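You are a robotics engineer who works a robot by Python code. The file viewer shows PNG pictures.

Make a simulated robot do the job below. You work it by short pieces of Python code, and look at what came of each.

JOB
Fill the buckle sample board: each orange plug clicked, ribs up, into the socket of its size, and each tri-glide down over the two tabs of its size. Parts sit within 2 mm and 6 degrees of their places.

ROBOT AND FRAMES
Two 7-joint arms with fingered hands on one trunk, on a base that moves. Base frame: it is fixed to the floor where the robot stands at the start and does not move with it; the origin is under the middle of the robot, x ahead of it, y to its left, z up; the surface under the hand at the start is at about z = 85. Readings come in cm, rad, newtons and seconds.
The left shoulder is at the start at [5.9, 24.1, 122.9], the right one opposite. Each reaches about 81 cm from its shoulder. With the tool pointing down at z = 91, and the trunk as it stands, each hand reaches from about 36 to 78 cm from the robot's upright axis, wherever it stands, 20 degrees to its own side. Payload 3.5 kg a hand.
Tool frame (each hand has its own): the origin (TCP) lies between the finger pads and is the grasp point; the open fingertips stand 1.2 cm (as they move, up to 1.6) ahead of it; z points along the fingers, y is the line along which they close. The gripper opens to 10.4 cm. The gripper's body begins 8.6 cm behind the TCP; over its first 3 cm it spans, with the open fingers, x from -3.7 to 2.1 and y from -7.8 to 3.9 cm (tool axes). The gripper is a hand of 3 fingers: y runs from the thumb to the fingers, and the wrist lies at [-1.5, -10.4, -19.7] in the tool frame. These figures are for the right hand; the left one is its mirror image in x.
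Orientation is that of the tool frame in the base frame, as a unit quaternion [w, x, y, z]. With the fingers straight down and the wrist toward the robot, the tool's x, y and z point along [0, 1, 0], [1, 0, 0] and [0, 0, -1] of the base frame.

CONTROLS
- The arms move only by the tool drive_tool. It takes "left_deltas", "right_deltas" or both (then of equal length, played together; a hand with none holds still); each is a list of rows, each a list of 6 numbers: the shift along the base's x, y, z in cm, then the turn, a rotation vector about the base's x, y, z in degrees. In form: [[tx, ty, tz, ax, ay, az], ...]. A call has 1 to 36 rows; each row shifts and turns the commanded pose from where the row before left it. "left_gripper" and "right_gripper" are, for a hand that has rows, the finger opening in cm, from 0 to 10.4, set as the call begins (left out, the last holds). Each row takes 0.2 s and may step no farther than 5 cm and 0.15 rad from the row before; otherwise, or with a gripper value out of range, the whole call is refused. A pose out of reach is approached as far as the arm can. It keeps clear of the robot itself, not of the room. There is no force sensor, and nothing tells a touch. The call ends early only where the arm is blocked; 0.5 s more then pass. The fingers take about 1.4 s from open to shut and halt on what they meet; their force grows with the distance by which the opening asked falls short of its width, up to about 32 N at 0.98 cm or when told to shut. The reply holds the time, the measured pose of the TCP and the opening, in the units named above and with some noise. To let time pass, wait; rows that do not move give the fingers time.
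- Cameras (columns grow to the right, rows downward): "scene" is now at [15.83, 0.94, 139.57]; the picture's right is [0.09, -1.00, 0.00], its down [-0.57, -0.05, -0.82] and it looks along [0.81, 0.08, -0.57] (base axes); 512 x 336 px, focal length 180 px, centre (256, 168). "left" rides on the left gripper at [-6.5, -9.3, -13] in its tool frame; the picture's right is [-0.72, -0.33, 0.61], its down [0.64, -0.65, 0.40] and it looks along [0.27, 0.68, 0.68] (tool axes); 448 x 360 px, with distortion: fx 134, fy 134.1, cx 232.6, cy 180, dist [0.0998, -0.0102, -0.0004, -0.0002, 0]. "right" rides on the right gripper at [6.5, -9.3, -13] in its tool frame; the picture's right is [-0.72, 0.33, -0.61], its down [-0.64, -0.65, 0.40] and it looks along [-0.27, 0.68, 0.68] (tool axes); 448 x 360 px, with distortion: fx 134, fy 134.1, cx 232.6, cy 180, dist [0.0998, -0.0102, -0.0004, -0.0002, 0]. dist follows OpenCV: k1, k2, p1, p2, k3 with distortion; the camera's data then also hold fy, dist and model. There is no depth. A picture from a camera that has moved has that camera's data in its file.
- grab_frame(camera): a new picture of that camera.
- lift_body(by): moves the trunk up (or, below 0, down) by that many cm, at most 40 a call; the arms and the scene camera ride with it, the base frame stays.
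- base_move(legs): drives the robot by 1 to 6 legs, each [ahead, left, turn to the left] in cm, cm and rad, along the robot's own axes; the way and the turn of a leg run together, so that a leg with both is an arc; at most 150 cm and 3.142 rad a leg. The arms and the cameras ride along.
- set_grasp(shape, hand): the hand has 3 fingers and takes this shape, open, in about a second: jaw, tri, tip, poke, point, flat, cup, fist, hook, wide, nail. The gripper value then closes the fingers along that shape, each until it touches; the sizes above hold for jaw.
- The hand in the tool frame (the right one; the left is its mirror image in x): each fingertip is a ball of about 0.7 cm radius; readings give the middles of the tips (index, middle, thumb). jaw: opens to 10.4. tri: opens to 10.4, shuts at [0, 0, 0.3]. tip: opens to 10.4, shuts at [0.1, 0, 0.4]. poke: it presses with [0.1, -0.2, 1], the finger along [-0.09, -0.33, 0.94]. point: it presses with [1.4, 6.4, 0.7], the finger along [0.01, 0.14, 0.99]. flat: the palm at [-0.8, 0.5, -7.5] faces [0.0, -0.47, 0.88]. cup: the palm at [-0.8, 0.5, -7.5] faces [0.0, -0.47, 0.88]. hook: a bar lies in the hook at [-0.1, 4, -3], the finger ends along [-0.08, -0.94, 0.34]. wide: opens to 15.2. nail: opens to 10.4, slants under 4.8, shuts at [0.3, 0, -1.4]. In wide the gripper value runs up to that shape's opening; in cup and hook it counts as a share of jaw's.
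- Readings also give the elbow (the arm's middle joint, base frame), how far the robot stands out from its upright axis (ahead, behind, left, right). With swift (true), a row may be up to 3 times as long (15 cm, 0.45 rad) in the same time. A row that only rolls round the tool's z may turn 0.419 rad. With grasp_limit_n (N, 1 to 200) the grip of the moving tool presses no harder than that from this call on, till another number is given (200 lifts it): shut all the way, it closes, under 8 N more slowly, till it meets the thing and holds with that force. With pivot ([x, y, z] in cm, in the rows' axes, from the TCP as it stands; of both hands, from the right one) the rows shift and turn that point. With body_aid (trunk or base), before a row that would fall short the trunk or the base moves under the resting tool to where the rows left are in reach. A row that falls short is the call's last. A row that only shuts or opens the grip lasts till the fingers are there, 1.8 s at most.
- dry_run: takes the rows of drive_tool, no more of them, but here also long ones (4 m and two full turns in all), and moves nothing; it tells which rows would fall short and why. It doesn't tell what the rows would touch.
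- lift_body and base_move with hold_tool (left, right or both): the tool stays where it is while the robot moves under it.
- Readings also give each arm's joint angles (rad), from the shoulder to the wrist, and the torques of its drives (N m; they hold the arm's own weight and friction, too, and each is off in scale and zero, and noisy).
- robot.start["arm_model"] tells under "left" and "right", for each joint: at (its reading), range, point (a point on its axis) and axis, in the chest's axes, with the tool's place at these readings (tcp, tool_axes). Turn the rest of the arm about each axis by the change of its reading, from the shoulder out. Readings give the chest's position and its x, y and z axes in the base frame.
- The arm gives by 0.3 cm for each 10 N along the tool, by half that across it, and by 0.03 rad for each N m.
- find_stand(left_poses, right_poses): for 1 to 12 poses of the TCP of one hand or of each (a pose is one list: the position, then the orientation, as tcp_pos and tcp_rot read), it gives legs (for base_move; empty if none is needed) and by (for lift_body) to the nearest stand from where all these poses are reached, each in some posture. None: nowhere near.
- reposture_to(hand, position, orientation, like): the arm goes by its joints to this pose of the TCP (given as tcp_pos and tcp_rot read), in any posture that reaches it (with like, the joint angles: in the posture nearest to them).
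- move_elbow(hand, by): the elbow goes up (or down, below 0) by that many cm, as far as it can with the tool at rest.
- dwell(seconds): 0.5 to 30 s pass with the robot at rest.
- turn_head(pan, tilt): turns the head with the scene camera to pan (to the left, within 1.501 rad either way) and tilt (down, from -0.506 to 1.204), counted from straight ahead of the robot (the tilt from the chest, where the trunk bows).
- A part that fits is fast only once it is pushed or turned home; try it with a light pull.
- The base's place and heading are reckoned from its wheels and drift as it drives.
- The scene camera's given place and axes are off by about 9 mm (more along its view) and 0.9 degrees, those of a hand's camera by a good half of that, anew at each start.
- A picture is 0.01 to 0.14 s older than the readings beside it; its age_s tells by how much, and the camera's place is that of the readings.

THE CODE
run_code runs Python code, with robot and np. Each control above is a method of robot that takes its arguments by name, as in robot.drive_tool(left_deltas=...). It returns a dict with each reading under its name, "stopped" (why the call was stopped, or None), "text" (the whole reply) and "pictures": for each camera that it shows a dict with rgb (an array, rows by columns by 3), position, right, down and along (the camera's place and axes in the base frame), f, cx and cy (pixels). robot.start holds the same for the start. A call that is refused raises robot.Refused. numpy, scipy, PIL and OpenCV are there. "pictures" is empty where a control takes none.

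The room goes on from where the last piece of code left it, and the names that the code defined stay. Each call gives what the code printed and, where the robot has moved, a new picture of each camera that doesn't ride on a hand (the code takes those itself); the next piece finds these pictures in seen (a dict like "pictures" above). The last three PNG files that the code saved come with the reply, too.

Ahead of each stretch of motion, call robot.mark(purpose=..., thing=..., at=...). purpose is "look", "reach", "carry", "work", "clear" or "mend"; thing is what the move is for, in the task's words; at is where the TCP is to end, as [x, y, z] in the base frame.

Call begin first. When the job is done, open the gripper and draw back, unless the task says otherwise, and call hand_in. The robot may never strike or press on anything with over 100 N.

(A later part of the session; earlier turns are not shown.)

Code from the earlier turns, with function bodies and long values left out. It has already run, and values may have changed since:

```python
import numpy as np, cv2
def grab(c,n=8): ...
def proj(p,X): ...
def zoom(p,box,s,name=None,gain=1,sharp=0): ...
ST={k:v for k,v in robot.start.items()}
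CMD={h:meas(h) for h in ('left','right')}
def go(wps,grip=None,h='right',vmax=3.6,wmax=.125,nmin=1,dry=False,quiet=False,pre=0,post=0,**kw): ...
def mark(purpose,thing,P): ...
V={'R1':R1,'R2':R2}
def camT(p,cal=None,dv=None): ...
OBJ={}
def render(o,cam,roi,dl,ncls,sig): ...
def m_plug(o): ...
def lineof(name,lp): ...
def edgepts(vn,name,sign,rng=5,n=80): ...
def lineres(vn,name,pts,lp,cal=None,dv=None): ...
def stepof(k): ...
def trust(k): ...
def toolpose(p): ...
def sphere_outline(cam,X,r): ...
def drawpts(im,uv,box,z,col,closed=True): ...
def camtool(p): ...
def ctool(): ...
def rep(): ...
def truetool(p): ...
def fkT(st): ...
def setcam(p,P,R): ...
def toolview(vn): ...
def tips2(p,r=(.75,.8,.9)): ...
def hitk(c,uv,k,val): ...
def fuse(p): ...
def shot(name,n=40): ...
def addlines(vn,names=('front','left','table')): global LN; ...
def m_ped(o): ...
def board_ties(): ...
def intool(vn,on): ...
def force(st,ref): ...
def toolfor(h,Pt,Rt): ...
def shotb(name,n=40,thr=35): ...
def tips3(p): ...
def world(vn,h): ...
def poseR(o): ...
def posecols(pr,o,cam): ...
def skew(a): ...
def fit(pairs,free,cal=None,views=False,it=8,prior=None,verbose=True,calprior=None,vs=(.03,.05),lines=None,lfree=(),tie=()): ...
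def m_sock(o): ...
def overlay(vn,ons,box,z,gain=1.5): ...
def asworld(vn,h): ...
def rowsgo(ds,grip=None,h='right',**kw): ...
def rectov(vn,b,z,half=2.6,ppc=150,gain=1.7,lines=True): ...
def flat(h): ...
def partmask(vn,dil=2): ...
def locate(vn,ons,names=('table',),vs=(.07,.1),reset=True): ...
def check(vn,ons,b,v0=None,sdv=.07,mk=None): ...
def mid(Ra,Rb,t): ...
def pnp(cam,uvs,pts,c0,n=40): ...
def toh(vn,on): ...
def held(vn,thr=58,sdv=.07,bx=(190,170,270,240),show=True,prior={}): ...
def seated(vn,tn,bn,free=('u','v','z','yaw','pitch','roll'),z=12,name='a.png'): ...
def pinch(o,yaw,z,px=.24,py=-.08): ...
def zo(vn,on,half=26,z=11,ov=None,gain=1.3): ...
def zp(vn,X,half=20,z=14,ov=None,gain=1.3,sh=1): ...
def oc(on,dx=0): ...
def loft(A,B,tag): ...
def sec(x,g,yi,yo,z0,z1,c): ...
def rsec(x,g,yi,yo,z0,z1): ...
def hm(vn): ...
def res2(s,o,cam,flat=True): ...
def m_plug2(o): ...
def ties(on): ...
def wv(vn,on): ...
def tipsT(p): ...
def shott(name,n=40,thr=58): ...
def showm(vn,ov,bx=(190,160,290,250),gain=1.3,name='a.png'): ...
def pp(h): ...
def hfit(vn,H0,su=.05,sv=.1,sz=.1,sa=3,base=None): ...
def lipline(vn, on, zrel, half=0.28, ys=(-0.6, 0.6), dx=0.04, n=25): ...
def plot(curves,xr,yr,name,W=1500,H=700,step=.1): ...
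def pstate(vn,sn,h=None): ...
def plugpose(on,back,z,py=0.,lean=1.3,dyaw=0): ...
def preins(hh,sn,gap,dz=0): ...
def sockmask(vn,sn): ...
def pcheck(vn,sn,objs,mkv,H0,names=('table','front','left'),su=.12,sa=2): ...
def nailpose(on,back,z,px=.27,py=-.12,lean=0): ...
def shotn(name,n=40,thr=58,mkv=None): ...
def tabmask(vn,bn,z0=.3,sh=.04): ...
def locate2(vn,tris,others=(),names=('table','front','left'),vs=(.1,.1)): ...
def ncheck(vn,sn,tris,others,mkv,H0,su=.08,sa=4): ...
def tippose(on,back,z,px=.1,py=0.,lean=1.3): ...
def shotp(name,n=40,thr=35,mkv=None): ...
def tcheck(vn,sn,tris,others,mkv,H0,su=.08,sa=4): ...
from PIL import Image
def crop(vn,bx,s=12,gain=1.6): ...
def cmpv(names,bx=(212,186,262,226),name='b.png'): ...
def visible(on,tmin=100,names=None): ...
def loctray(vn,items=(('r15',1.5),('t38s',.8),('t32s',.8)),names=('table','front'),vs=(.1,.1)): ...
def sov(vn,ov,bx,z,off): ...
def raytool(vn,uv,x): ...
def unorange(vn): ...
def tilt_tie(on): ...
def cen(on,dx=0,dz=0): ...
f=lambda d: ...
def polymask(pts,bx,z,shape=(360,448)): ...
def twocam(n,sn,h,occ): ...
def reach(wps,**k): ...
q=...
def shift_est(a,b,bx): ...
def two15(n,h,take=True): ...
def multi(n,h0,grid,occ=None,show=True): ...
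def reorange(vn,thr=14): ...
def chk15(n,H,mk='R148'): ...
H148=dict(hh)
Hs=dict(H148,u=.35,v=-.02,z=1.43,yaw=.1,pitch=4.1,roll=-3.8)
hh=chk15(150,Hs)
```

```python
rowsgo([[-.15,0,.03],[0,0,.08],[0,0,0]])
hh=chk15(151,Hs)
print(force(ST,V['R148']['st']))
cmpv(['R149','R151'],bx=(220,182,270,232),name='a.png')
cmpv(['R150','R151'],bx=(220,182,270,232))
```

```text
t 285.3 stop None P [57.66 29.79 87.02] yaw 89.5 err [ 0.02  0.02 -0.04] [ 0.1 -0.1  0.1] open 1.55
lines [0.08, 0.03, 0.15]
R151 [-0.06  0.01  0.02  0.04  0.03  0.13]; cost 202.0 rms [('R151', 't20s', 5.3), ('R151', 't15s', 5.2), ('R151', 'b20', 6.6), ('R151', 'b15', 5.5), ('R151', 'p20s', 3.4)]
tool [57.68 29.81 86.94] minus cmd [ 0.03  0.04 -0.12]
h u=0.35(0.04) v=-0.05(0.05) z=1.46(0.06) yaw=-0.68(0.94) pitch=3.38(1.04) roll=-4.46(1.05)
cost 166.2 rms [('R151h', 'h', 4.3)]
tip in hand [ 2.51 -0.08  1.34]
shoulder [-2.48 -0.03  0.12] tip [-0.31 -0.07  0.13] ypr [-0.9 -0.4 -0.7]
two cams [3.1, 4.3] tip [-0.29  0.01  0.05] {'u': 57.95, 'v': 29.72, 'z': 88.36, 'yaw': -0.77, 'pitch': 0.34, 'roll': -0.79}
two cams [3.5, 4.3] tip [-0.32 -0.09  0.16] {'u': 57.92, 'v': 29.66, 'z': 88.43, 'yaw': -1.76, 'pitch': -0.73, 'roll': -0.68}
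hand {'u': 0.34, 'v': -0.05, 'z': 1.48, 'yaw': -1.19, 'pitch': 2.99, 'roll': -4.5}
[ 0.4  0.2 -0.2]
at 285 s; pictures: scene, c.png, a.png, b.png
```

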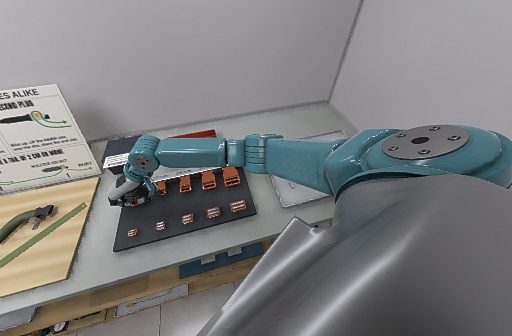

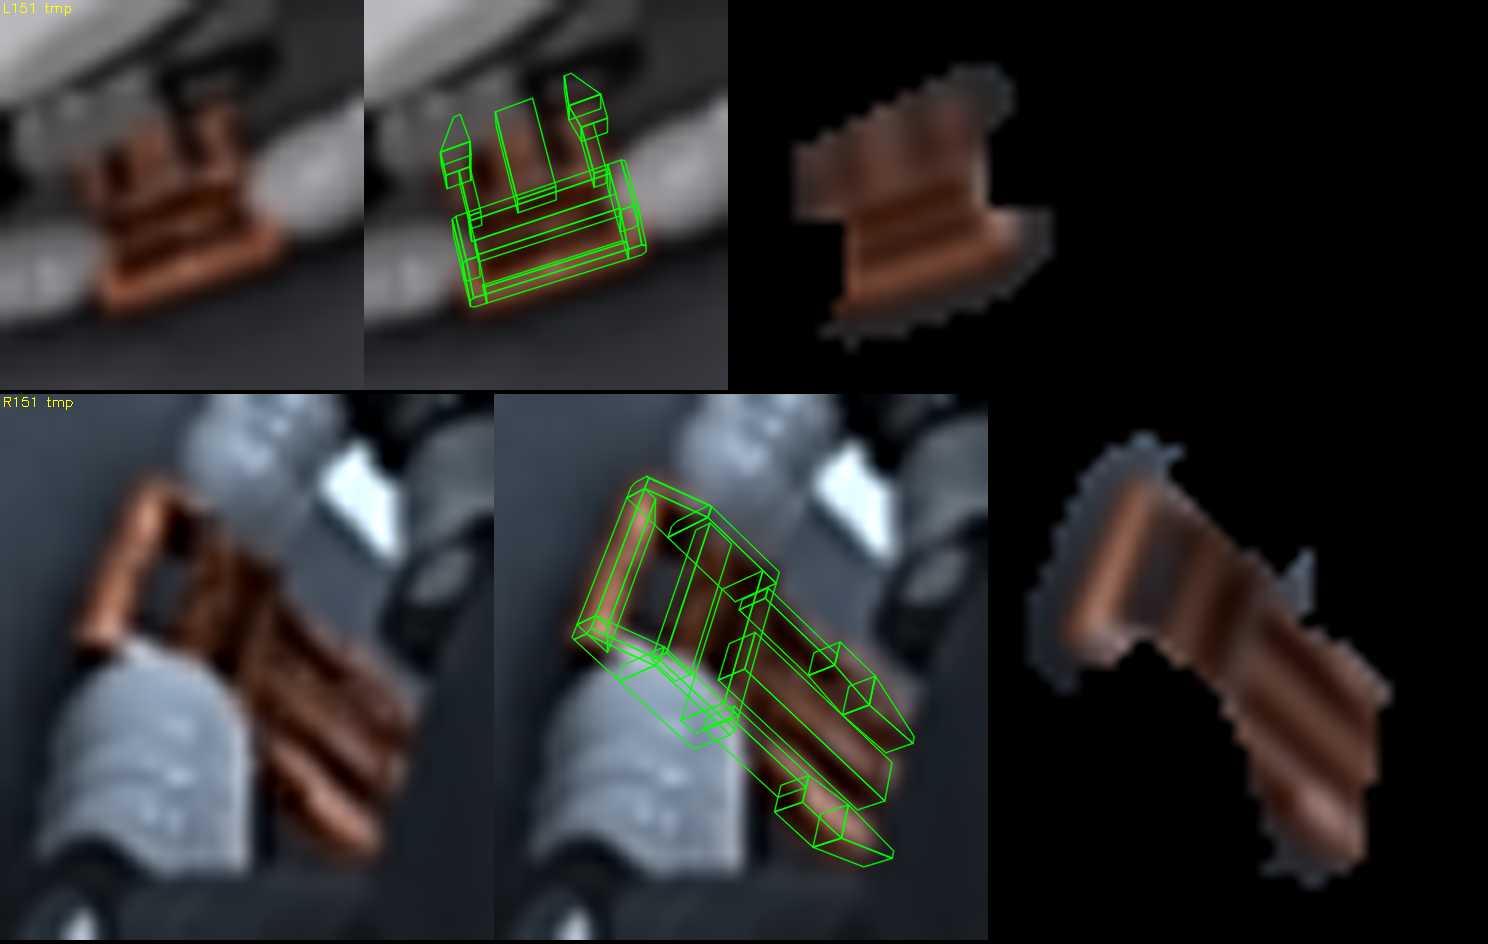

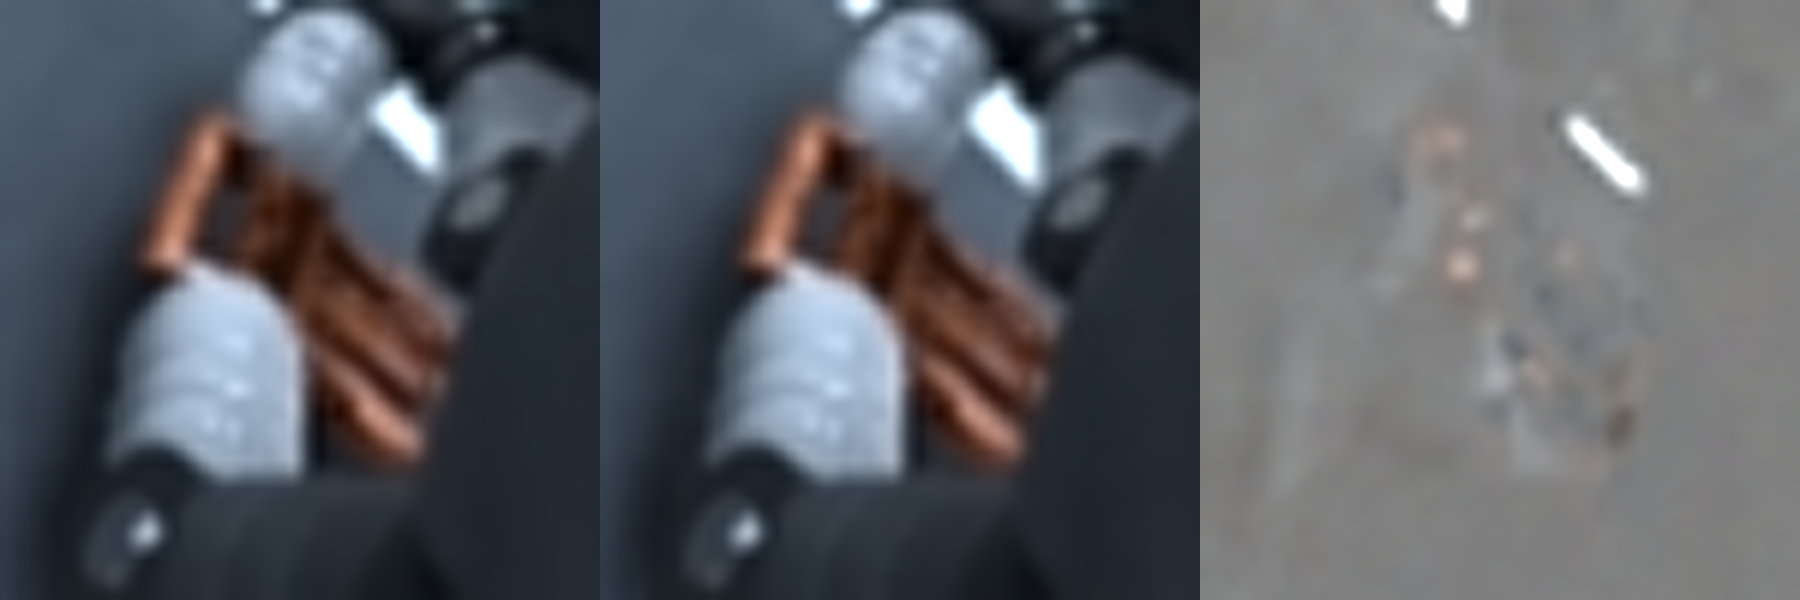

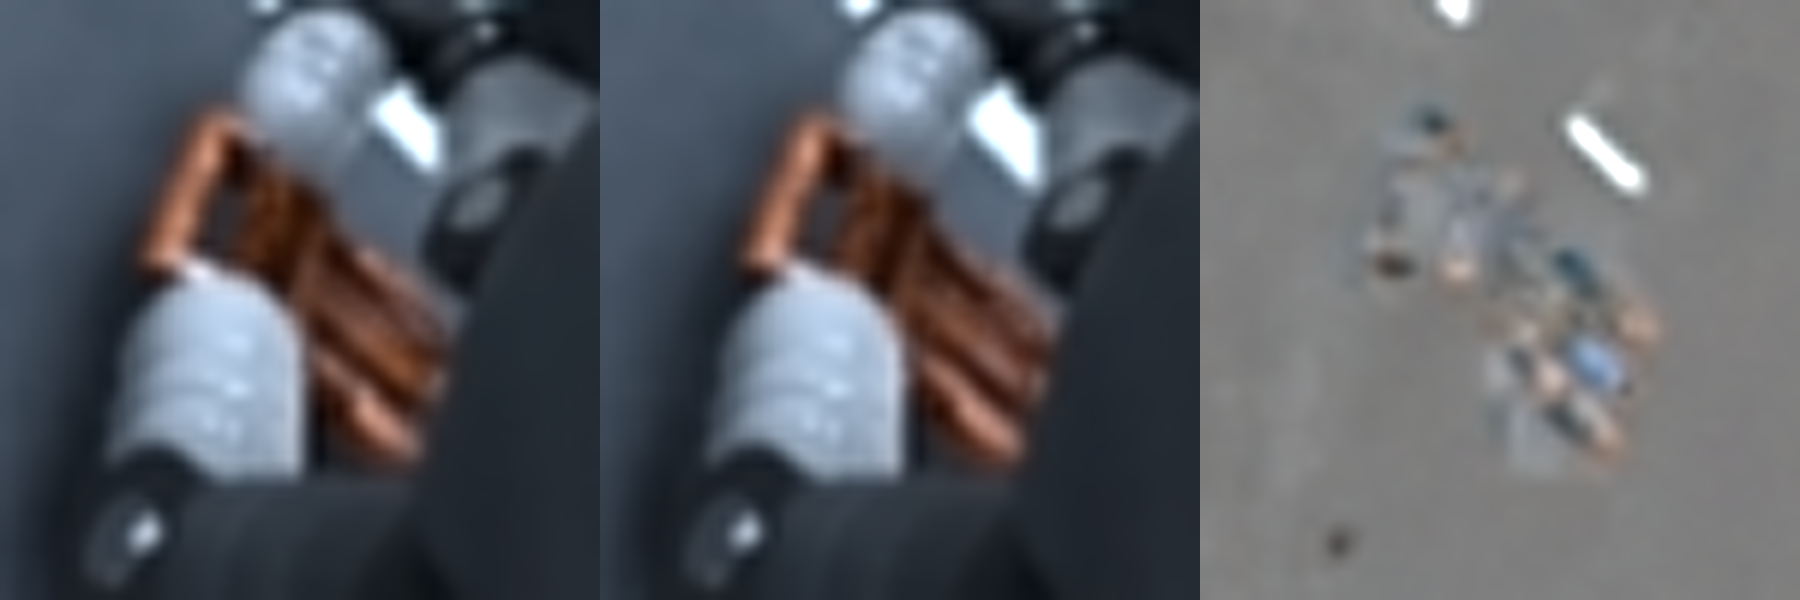

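```python
rowsgo([[.17,-.01,-.04],[.17,0,0],[.16,0,0],[0,0,0]])
hh=chk15(152,Hs)
print(force(ST,V['R151']['st']),ST['right_fingertips'])
cmpv(['R151','R152'],bx=(220,182,270,232))
```

```text
t 286.2 stop None P [58.19 29.8  86.9 ] yaw 89.6 err [ 0.04  0.03 -0.12] [0.1 0.1 0.2] open 1.55
lines [0.08, 0.13, 0.17]
R152 [-0.07  0.03  0.    0.03 -0.1   0.14]; cost 245.4 rms [('R152', 't20s', 5.5), ('R152', 't15s', 5.0), ('R152', 'b20', 8.6), ('R152', 'b15', 5.5), ('R152', 'p20s', 4.1)]
tool [58.14 29.78 86.83] minus cmd [-0.01  0.02 -0.19]
h u=0.31(0.04) v=-0.09(0.05) z=1.51(0.06) yaw=-1.12(1.06) pitch=3.49(1.22) roll=-4.74(1.15)
cost 162.5 rms [('R152h', 'h', 4.4)]
tip in hand [ 2.48 -0.14  1.38]
shoulder [-2.06 -0.1   0.06] tip [ 0.11 -0.15  0.06] ypr [-1.3 -0.1 -0.9]
two cams [3.0, 4.4] tip [ 0.15 -0.01 -0.07] {'u': 58.39, 'v': 29.68, 'z': 88.28, 'yaw': -0.15, 'pitch': 1.25, 'roll': -0.21}
two cams [3.3, 4.3] tip [ 0.01 -0.37  0.27] {'u': 58.26, 'v': 29.46, 'z': 88.5, 'yaw': -3.73, 'pitch': -1.74, 'roll': -1.36}
hand {'u': 0.23, 'v': -0.22, 'z': 1.67, 'yaw': -3.17, 'pitch': 1.7, 'roll': -5.29}
[-0.4  0.6 -0.6] [[0.21, 1.35, -1.4], [-0.83, -0.35, -5.79], [0.31, -1.48, -1.57]]
at 286 s; pictures: scene, c.png, b.png
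```

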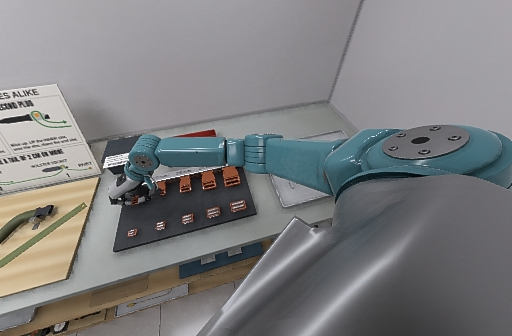

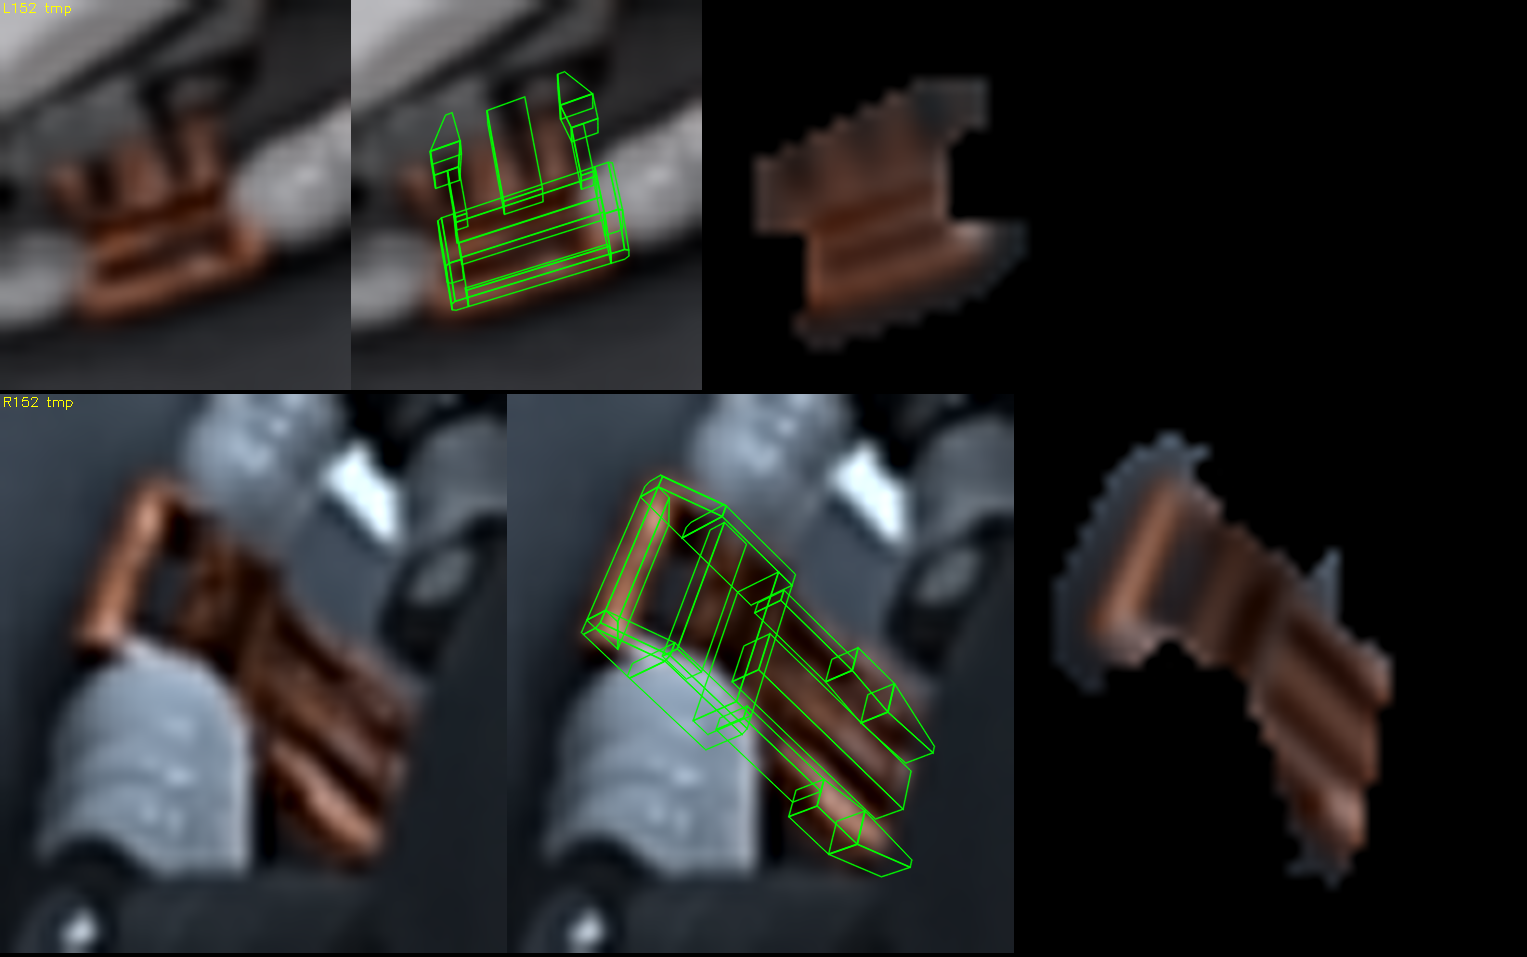

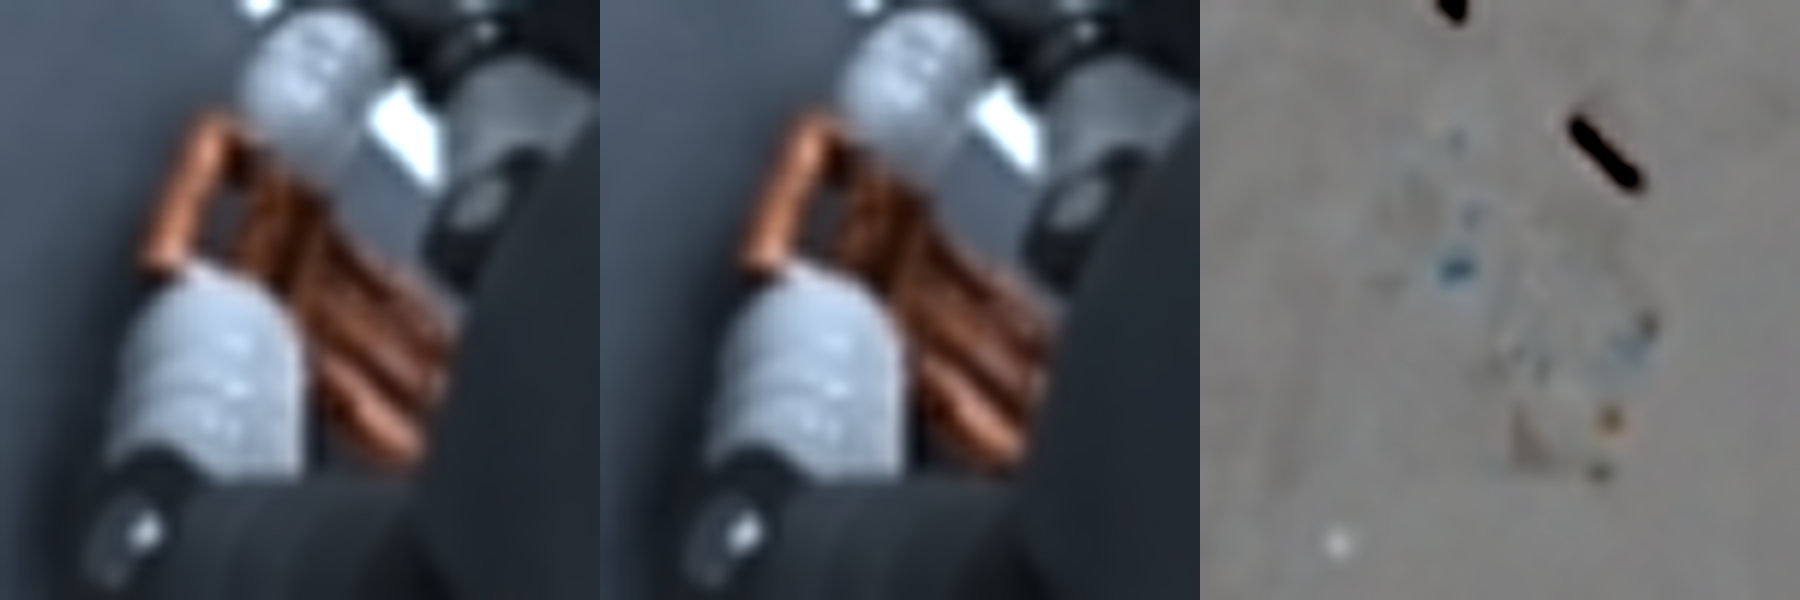

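```python
rowsgo([[.2,0,0],[.2,0,0],[.2,0,0],[.2,0,0],[0,0,0]])
shotn('R153',thr=35,mkv='R148');V['R153']['mask']=V['R152']['mask'].copy()|(V['R153']['mask']&False);toolview('R153')
locate2('R153',['20','15'],['p20s'])
hh=hfit('R153',Hs,su=.08,sa=4,base=sockmask('R153','s15'));pstate('R153','s15')
print(force(ST,V['R152']['st']),ST['right_fingertips'])
cmpv(['R152','R153'],bx=(220,182,270,232))
```

```text
t 287.5 stop None P [58.8  29.77 86.91] yaw 89.5 err [-0.15  0.01 -0.11] [ 0.2 -0.   0.1] open 1.55
lines [0.1, 0.03, 0.14]
R153 [-0.14  0.02  0.07  0.   -0.03  0.08]; cost 242.6 rms [('R153', 't20s', 5.5), ('R153', 't15s', 5.2), ('R153', 'b20', 6.0), ('R153', 'b15', 5.5), ('R153', 'p20s', 3.9)]
tool [58.8  29.71 86.87] minus cmd [-0.15 -0.05 -0.15]
h u=0.23(0.04) v=-0.00(0.06) z=1.42(0.06) yaw=0.39(1.20) pitch=7.83(1.36) roll=-4.98(1.36)
cost 123.5 rms [('R153h', 'h', 4.2)]
tip in hand [2.38 0.01 1.13]
shoulder [-1.48 -0.08  0.01] tip [ 0.69 -0.06 -0.15] ypr [ 0.5  4.  -1.2]
[-2.8  0.1  0.2] [[0.21, 1.35, -1.4], [-0.83, -0.35, -5.79], [0.28, -1.47, -1.51]]
at 288 s; pictures: scene, b.png
```

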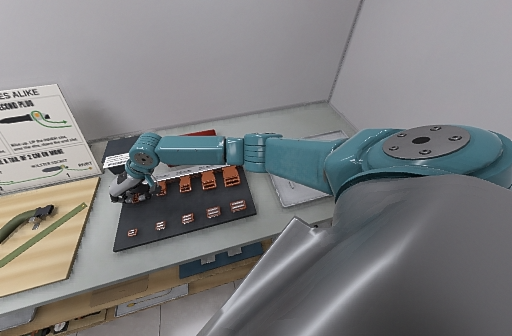

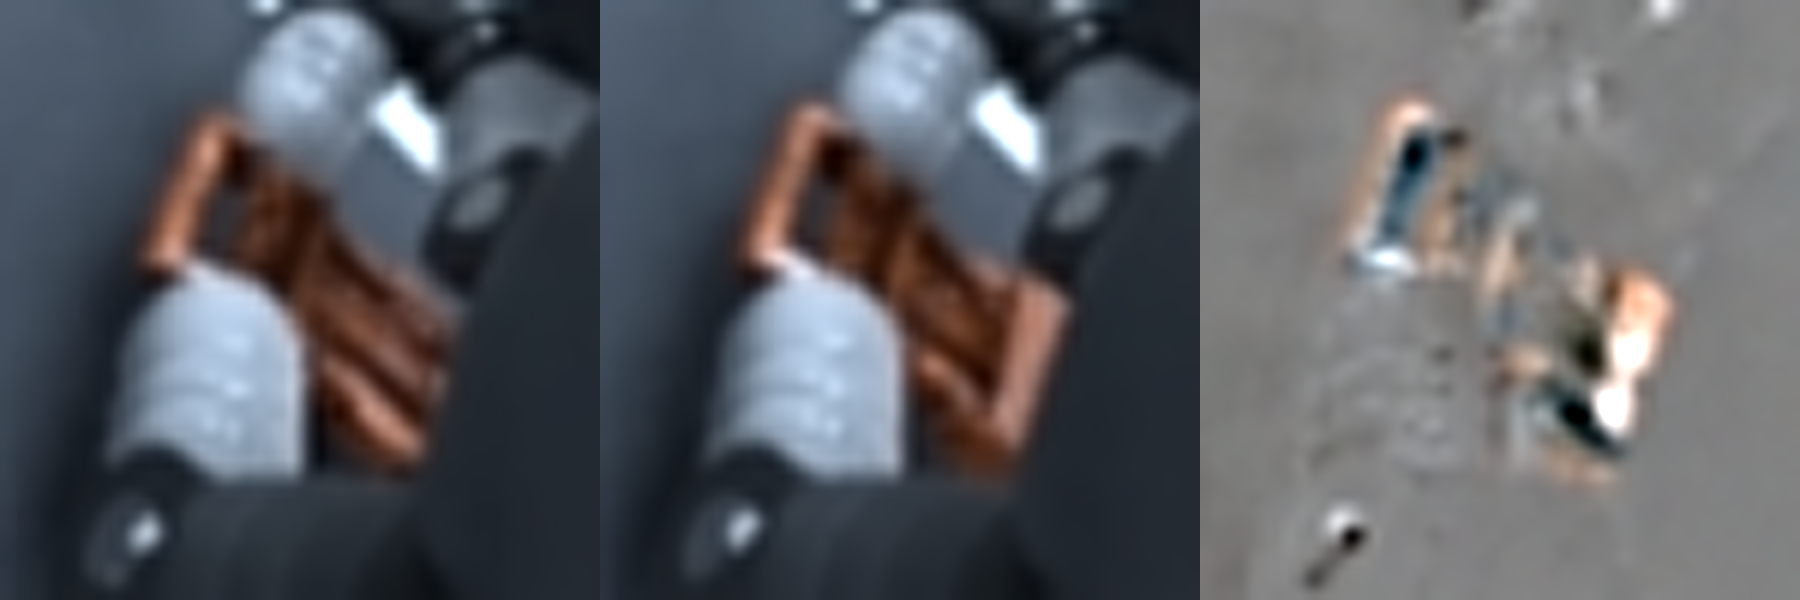

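```python
rowsgo([[0,0,0],[.25,0.02,0],[.3,0.02,0],[.3,0,0],[.25,0,0],[0,0,0]],grip=0,grasp_limit_n=11)
shotn('R154',thr=35,mkv='R148');V['R154']['mask']=V['R152']['mask'].copy();toolview('R154')
locate2('R154',['20','15'],['p20s'])
hh=hfit('R154',dict(Hs,u=.27),su=.08,sa=3,base=sockmask('R154','s15'));pstate('R154','s15')
print(force(ST,V['R152']['st']),ST['right_fingertips'])
cmpv(['R153','R154'],bx=(220,182,270,232))
```

```text
t 289.0 stop None P [59.96 29.88 86.78] yaw 89.5 err [-0.09  0.07 -0.24] [ 0.2 -0.   0.1] open 1.44
lines [0.09, 0.03, 0.15]
R154 [-0.09 -0.03 -0.03  0.04  0.01  0.09]; cost 205.4 rms [('R154', 't20s', 5.0), ('R154', 't15s', 5.0), ('R154', 'b20', 6.5), ('R154', 'b15', 5.7), ('R154', 'p20s', 4.1)]
tool [59.91 29.82 86.82] minus cmd [-0.13  0.01 -0.2 ]
h u=0.22(0.03) v=0.05(0.06) z=1.48(0.07) yaw=0.34(1.01) pitch=2.34(2.10) roll=-3.65(1.28)
cost 90.7 rms [('R154h', 'h', 4.2)]
tip in hand [2.39 0.06 1.4 ]
shoulder [-0.38  0.09  0.02] tip [1.79 0.09 0.07] ypr [ 0.  -1.5  0.1]
[-5.2 -1.6  1.2] [[0.36, 1.43, -1.36], [-0.87, -0.26, -5.85], [0.26, -1.48, -1.49]]
at 289 s; pictures: scene, b.png
```

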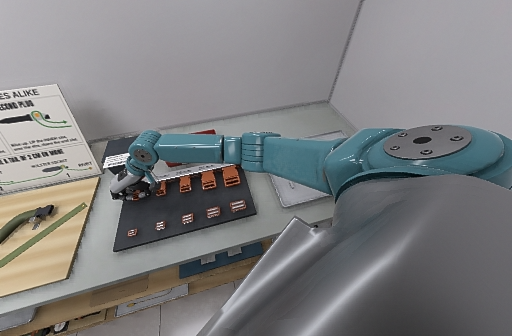

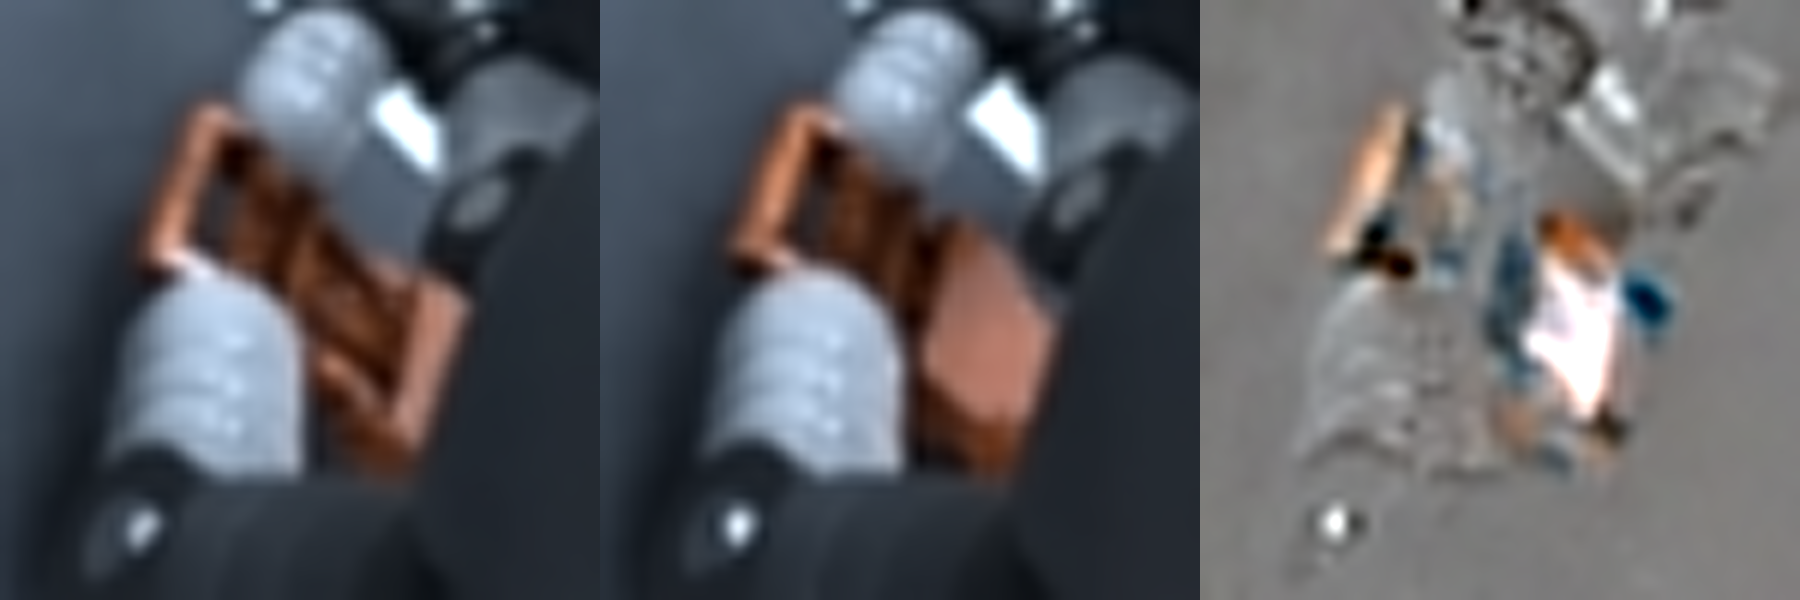

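```python
rowsgo([[.25,-.04,0.02],[.25,-.02,0],[.22,0,0],[0,0,0]])
shotn('R155',thr=35,mkv='R148');V['R155']['mask']=V['R152']['mask'].copy();toolview('R155')
locate2('R155',['20','15'],['p20s'])
hh=hfit('R155',dict(Hs,u=.18),su=.08,sa=3,base=sockmask('R155','s15'));pstate('R155','s15')
print(force(ST,V['R152']['st']),ST['right_fingertips'])
cmpv(['R154','R155'],bx=(220,182,270,232))
```

```text
t 289.9 stop None P [60.39 29.71 86.86] yaw 89.6 err [-0.38 -0.03 -0.18] [0.  0.  0.2] open 1.44
lines [0.09, 0.06, 0.15]
R155 [-0.03 -0.03 -0.01  0.06  0.07  0.12]; cost 190.3 rms [('R155', 't20s', 4.9), ('R155', 't15s', 5.1), ('R155', 'b20', 5.8), ('R155', 'b15', 5.6), ('R155', 'p20s', 4.1)]
tool [60.33 29.78 86.88] minus cmd [-0.44  0.04 -0.16]
h u=0.10(0.03) v=0.06(0.06) z=1.49(0.07) yaw=0.17(1.06) pitch=3.55(2.32) roll=-2.30(1.30)
cost 66.6 rms [('R155h', 'h', 3.7)]
tip in hand [2.27 0.06 1.35]
shoulder [-0.08  0.06  0.08] tip [2.09 0.06 0.09] ypr [ 0.  -0.2  1.5]
[-8.6 -1.4  1.8] [[0.36, 1.43, -1.36], [-0.87, -0.26, -5.85], [0.38, -1.63, -1.5]]
at 290 s; pictures: scene, b.png
```

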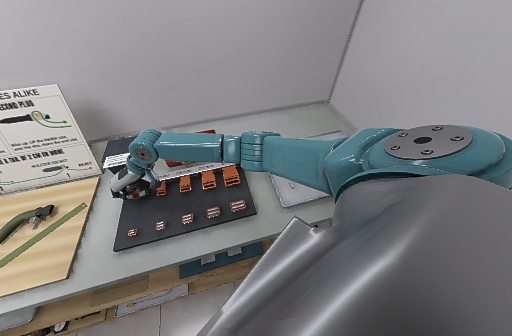

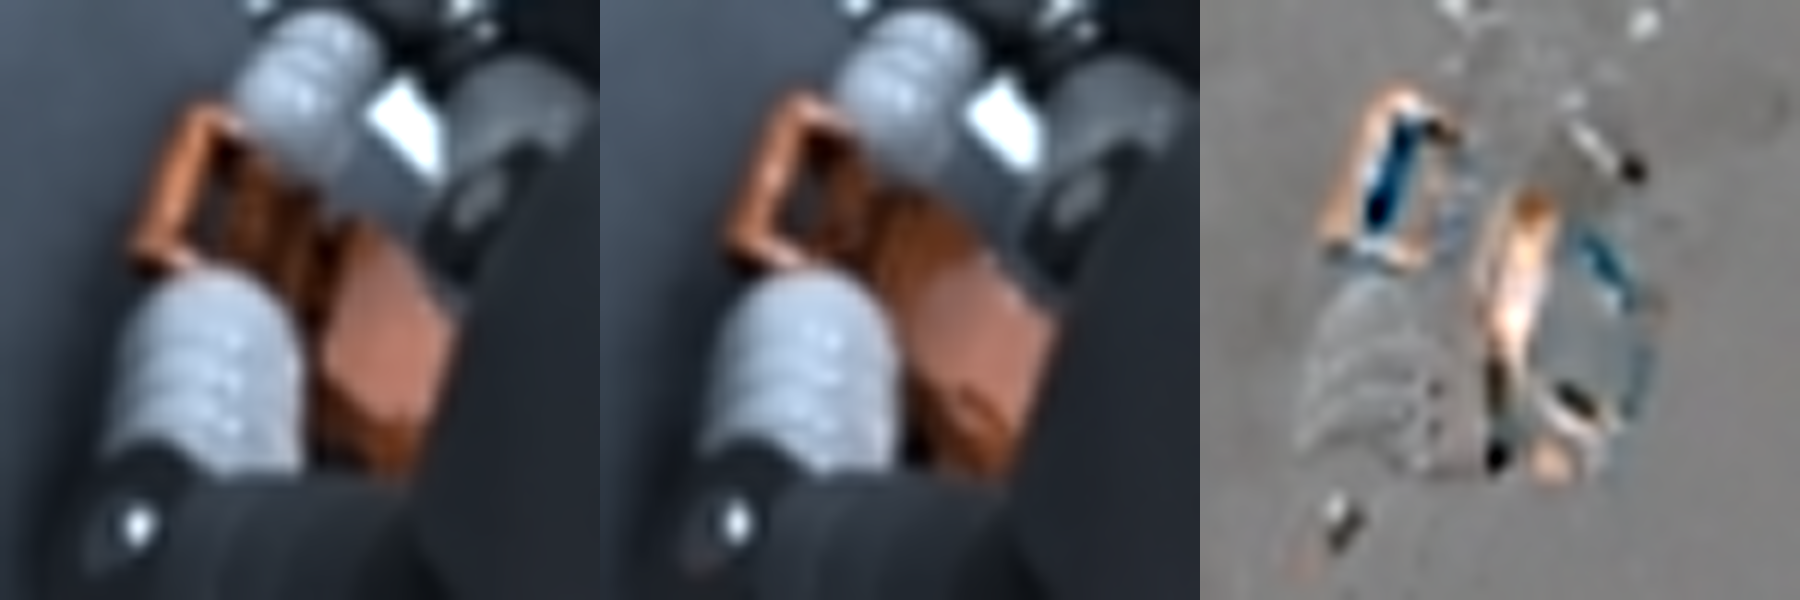

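```python
mark('work','15 mm plug',CMD['right'][0]+[-1.25,0,0])
rowsgo([[-.4,0,0],[-.35,0,0],[-.3,0,0],[-.2,0,0],[0,0,0]])
shotn('R156',thr=35,mkv='R148');V['R156']['mask']=V['R152']['mask'].copy();toolview('R156')
locate2('R156',['20','15'],['p20s'])
hh=hfit('R156',dict(Hs,u=.45),su=.15,sa=3,base=sockmask('R156','s15'));pstate('R156','s15')
print(force(ST,V['R152']['st']),ST['right_fingertips'])
cmpv(['R155','R156'],bx=(220,182,270,232))
```

```text
t 291.0 stop None P [60.01 29.77 87.02] yaw 89.2 err [ 0.49  0.02 -0.02] [ 0.1 -0.1 -0.1] open 1.37
lines [0.09, 0.04, 0.13]
R156 [-0.11 -0.03 -0.01 -0.01  0.03  0.12]; cost 217.9 rms [('R156', 't20s', 5.2), ('R156', 't15s', 5.2), ('R156', 'b20', 6.1), ('R156', 'b15', 5.7), ('R156', 'p20s', 4.4)]
tool [59.89 29.71 86.96] minus cmd [ 0.38 -0.03 -0.08]
h u=0.48(0.04) v=-0.04(0.07) z=1.46(0.08) yaw=-0.72(1.28) pitch=3.29(2.50) roll=-3.95(1.77)
cost 74.1 rms [('R156h', 'h', 4.2)]
tip in hand [ 2.65 -0.07  1.34]
shoulder [-0.14 -0.12  0.15] tip [ 2.03 -0.17  0.18] ypr [-1.3 -0.6 -0.1]
[6.7 3.2 0.1] [[0.26, 1.43, -1.3], [-0.87, -0.26, -5.85], [0.13, -1.5, -1.44]]
at 291 s; pictures: scene, b.png
```

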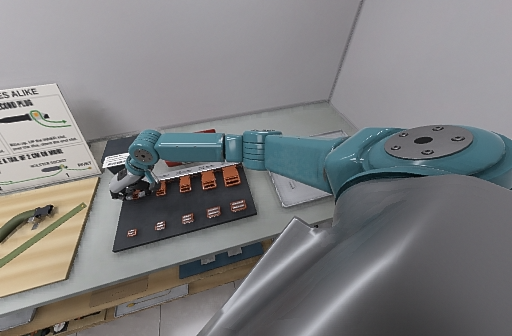

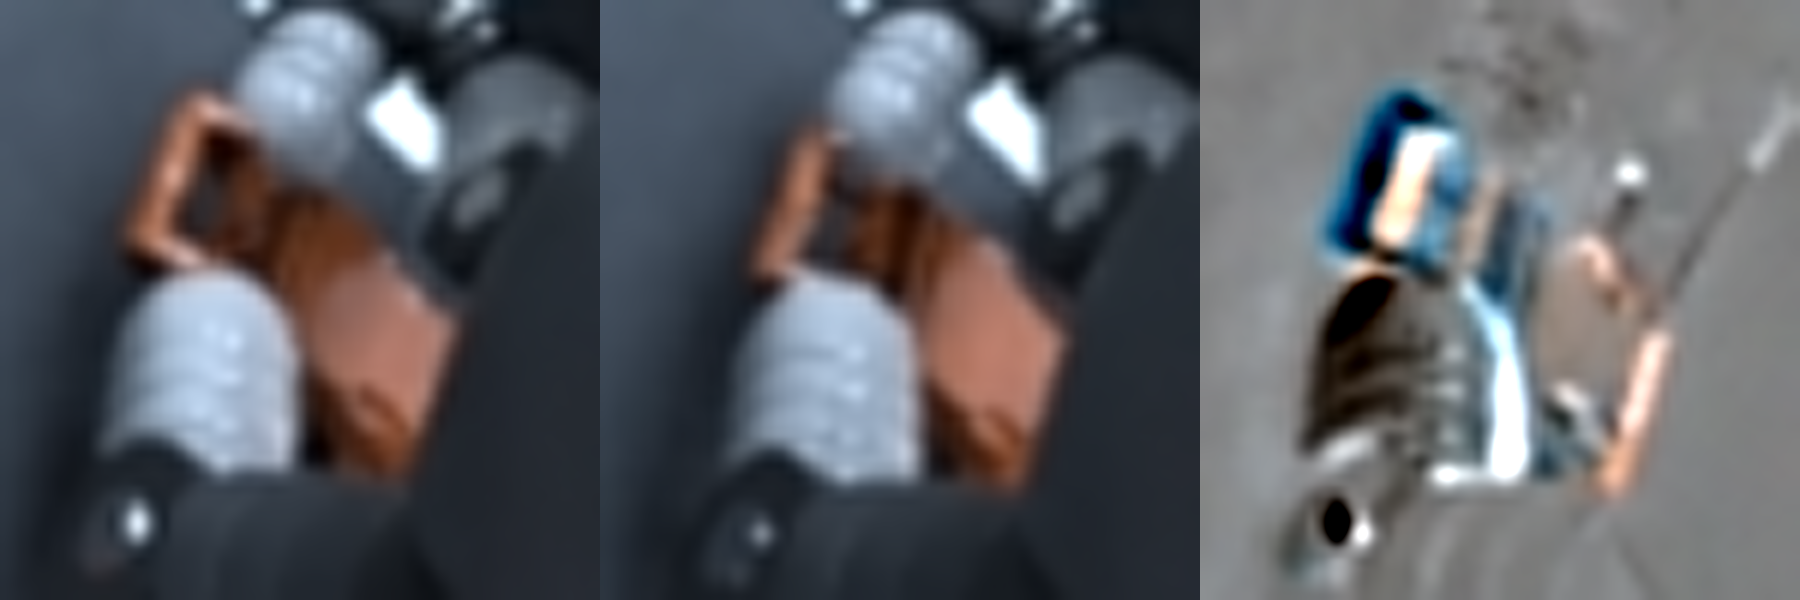

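```python
P,R=CMD['right']
Pup=P+[-.6,0,4.0]
mark('clear','15 mm plug',Pup+[-3,-3,2])
rowsgo([[.45,0,-.03],[0,0,0]],grip=3.0,grasp_limit_n=200)
print(ST['right_opening'])
P,R=CMD['right']
wps=[(P+[-.1,0,1.2],R),(P+[-.8,0,3.2],R),(P+[-3.5,-2.0,5.0],R)]
ok=reach(wps,vmax=1.6);print(ok)
if ok[0] and ST['right_opening']>2.5:
    go(wps,vmax=1.6)
    shotn('R157',n=60,thr=35)
    V['L157']=grab('left',60)
    Image.fromarray(zoom(V['R157'],(170,150,400,360),5,None,1.5,1)).save('a.png')
    c=proj(camT(V['L151']),np.array([59,18,88.3]));print(c)
    Image.fromarray(zoom(V['L157'],(int(c[0])-90,int(c[1])-60,int(c[0])+90,int(c[1])+60),8,None,1.5,1)).save('b.png')
```

```text
t 291.9 stop None P [60.06 29.77 86.98] yaw 89.7 err [ 0.09  0.03 -0.03] [0.2 0.1 0.3] open 1.98
1.98
(True, 'every row is in reach')
at 292 s; pictures: scene
```

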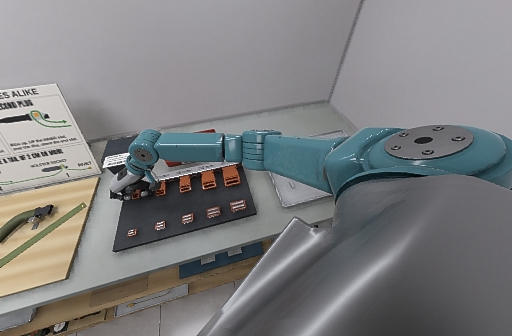

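```python
q=grab('right',20);print(q['r']['right_opening'],q['r']['right_fingertips'],q['r']['t'])
Image.fromarray(zoom(q,(205,170,295,260),10,None,1.6,1)).save('a.png')
```

```text
Traceback (most recent call last):
  File "code278", line 1, in <module>
    q=grab('right',20);print(q['r']['right_opening'],q['r']['right_fingertips'],q['r']['t'])
                             ~~~~~~^^^^^^^^^^^^^^^^^
KeyError: 'right_opening'
at 292 s; pictures: none, as the robot has not moved
```

```python
print(q['r'].keys(), ST['right_fingertips'])
Image.fromarray(zoom(q,(205,170,295,260),10,None,1.6,1)).save('a.png')
```

```text
dict_keys(['stopped', 'taken']) [[0.31, 1.76, -1.29], [-0.87, -0.26, -5.85], [0.06, -1.93, -1.48]]
at 292 s; pictures: a.png
```

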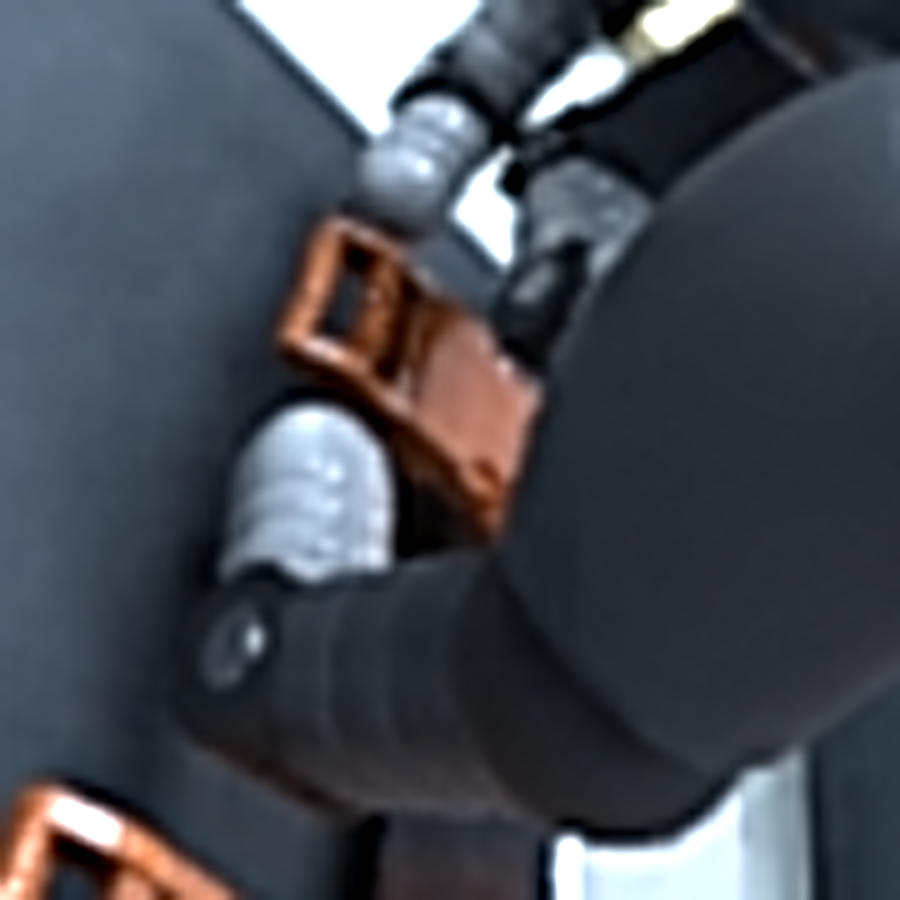

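```python
mark('clear','15 mm plug',wps[-1][0])
go(wps,vmax=1.6)
shotn('R157',n=60,thr=35)
V['L157']=grab('left',60)
Image.fromarray(zoom(V['R157'],(170,150,400,360),5,None,1.5,1)).save('a.png')
c=proj(camT(V['L151']),np.array([59,18,88.3]));print(c)
Image.fromarray(zoom(V['L157'],(int(c[0])-90,int(c[1])-60,min(448,int(c[0])+90),int(c[1])+60),8,None,1.5,1)).save('b.png')
```

```text
t 293.6 stop None P [56.29 27.69 91.76] yaw 89.5 err [-0.17 -0.06 -0.25] [ 0.2 -0.1  0.1] open 3.03
[457.01325862  80.97161015]
at 294 s; pictures: scene, a.png, b.png
```

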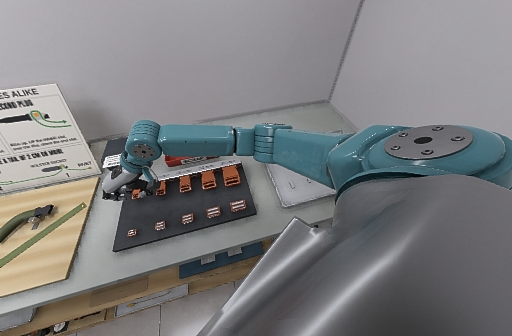

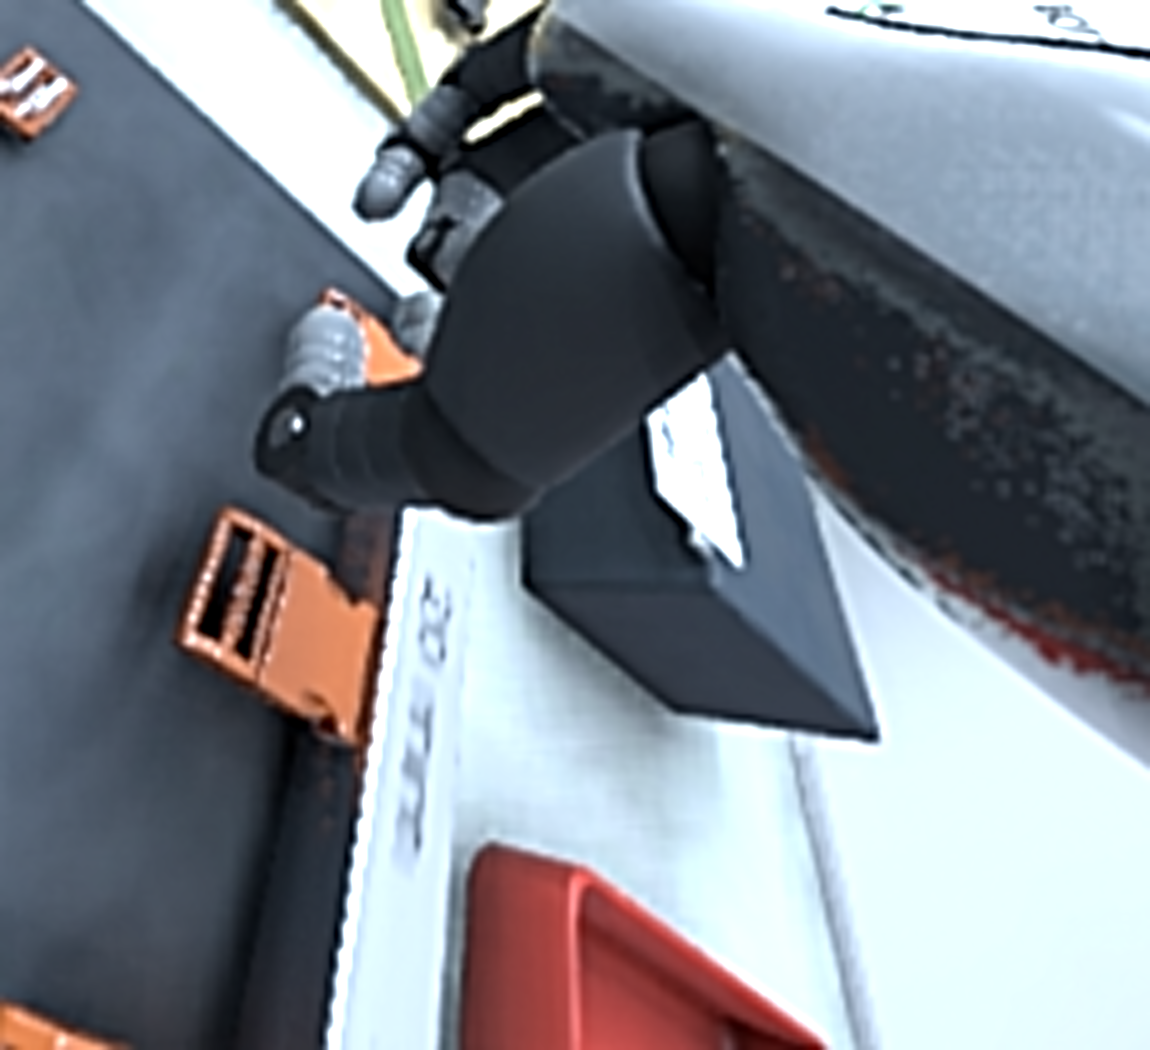

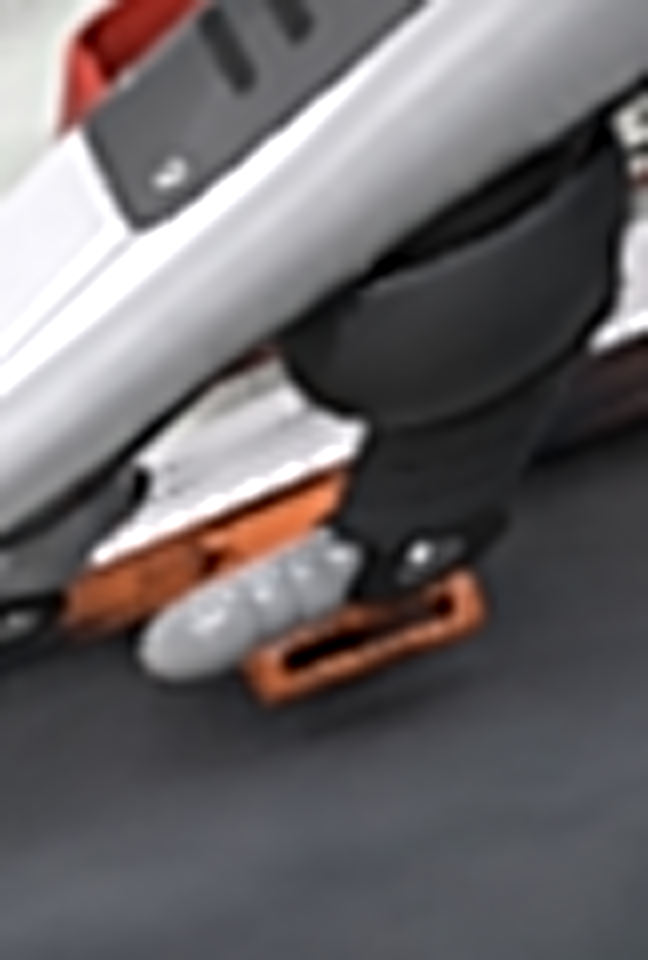

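```python
locate2('R157',['20','15'],['p20s'])
c=proj(camT(V['R157']),np.array([60.2,22.17,88.3]));b=(int(c[0])-28,int(c[1])-28,int(c[0])+28,int(c[1])+28)
Image.fromarray(np.hstack([zoom(V['R157'],b,16,None,1.2,1),np.array(overlay('R157',[('p20s',(0,255,0)),('s20',(0,255,255))],b,16,1.2))])).save('a.png')
print({k:round(float(OBJ['p20s'][k]),2) for k in ['u','v','z','yaw','pitch','roll','xs','yo','ys']})
print(camT(V['L151'])['position'])
```

```text
lines [0.12, 0.05, 0.12]
R157 [-0.09 -0.09  0.08 -0.04 -0.    0.1 ]; cost 61.9 rms [('R157', 't20s', 4.0), ('R157', 't15s', 4.3), ('R157', 'b20', 6.7), ('R157', 'b15', 4.8), ('R157', 'p20s', 3.7)]
tool [56.26 27.79 91.75] minus cmd [-0.2   0.04 -0.26]
{'u': 59.81, 'v': 22.17, 'z': 88.32, 'yaw': -0.28, 'pitch': 0.0, 'roll': 0.0, 'xs': 1.17, 'yo': 1.24, 'ys': 0.94}
[ 31.02541714  33.89810331 120.25906842]
at 294 s; pictures: a.png
```

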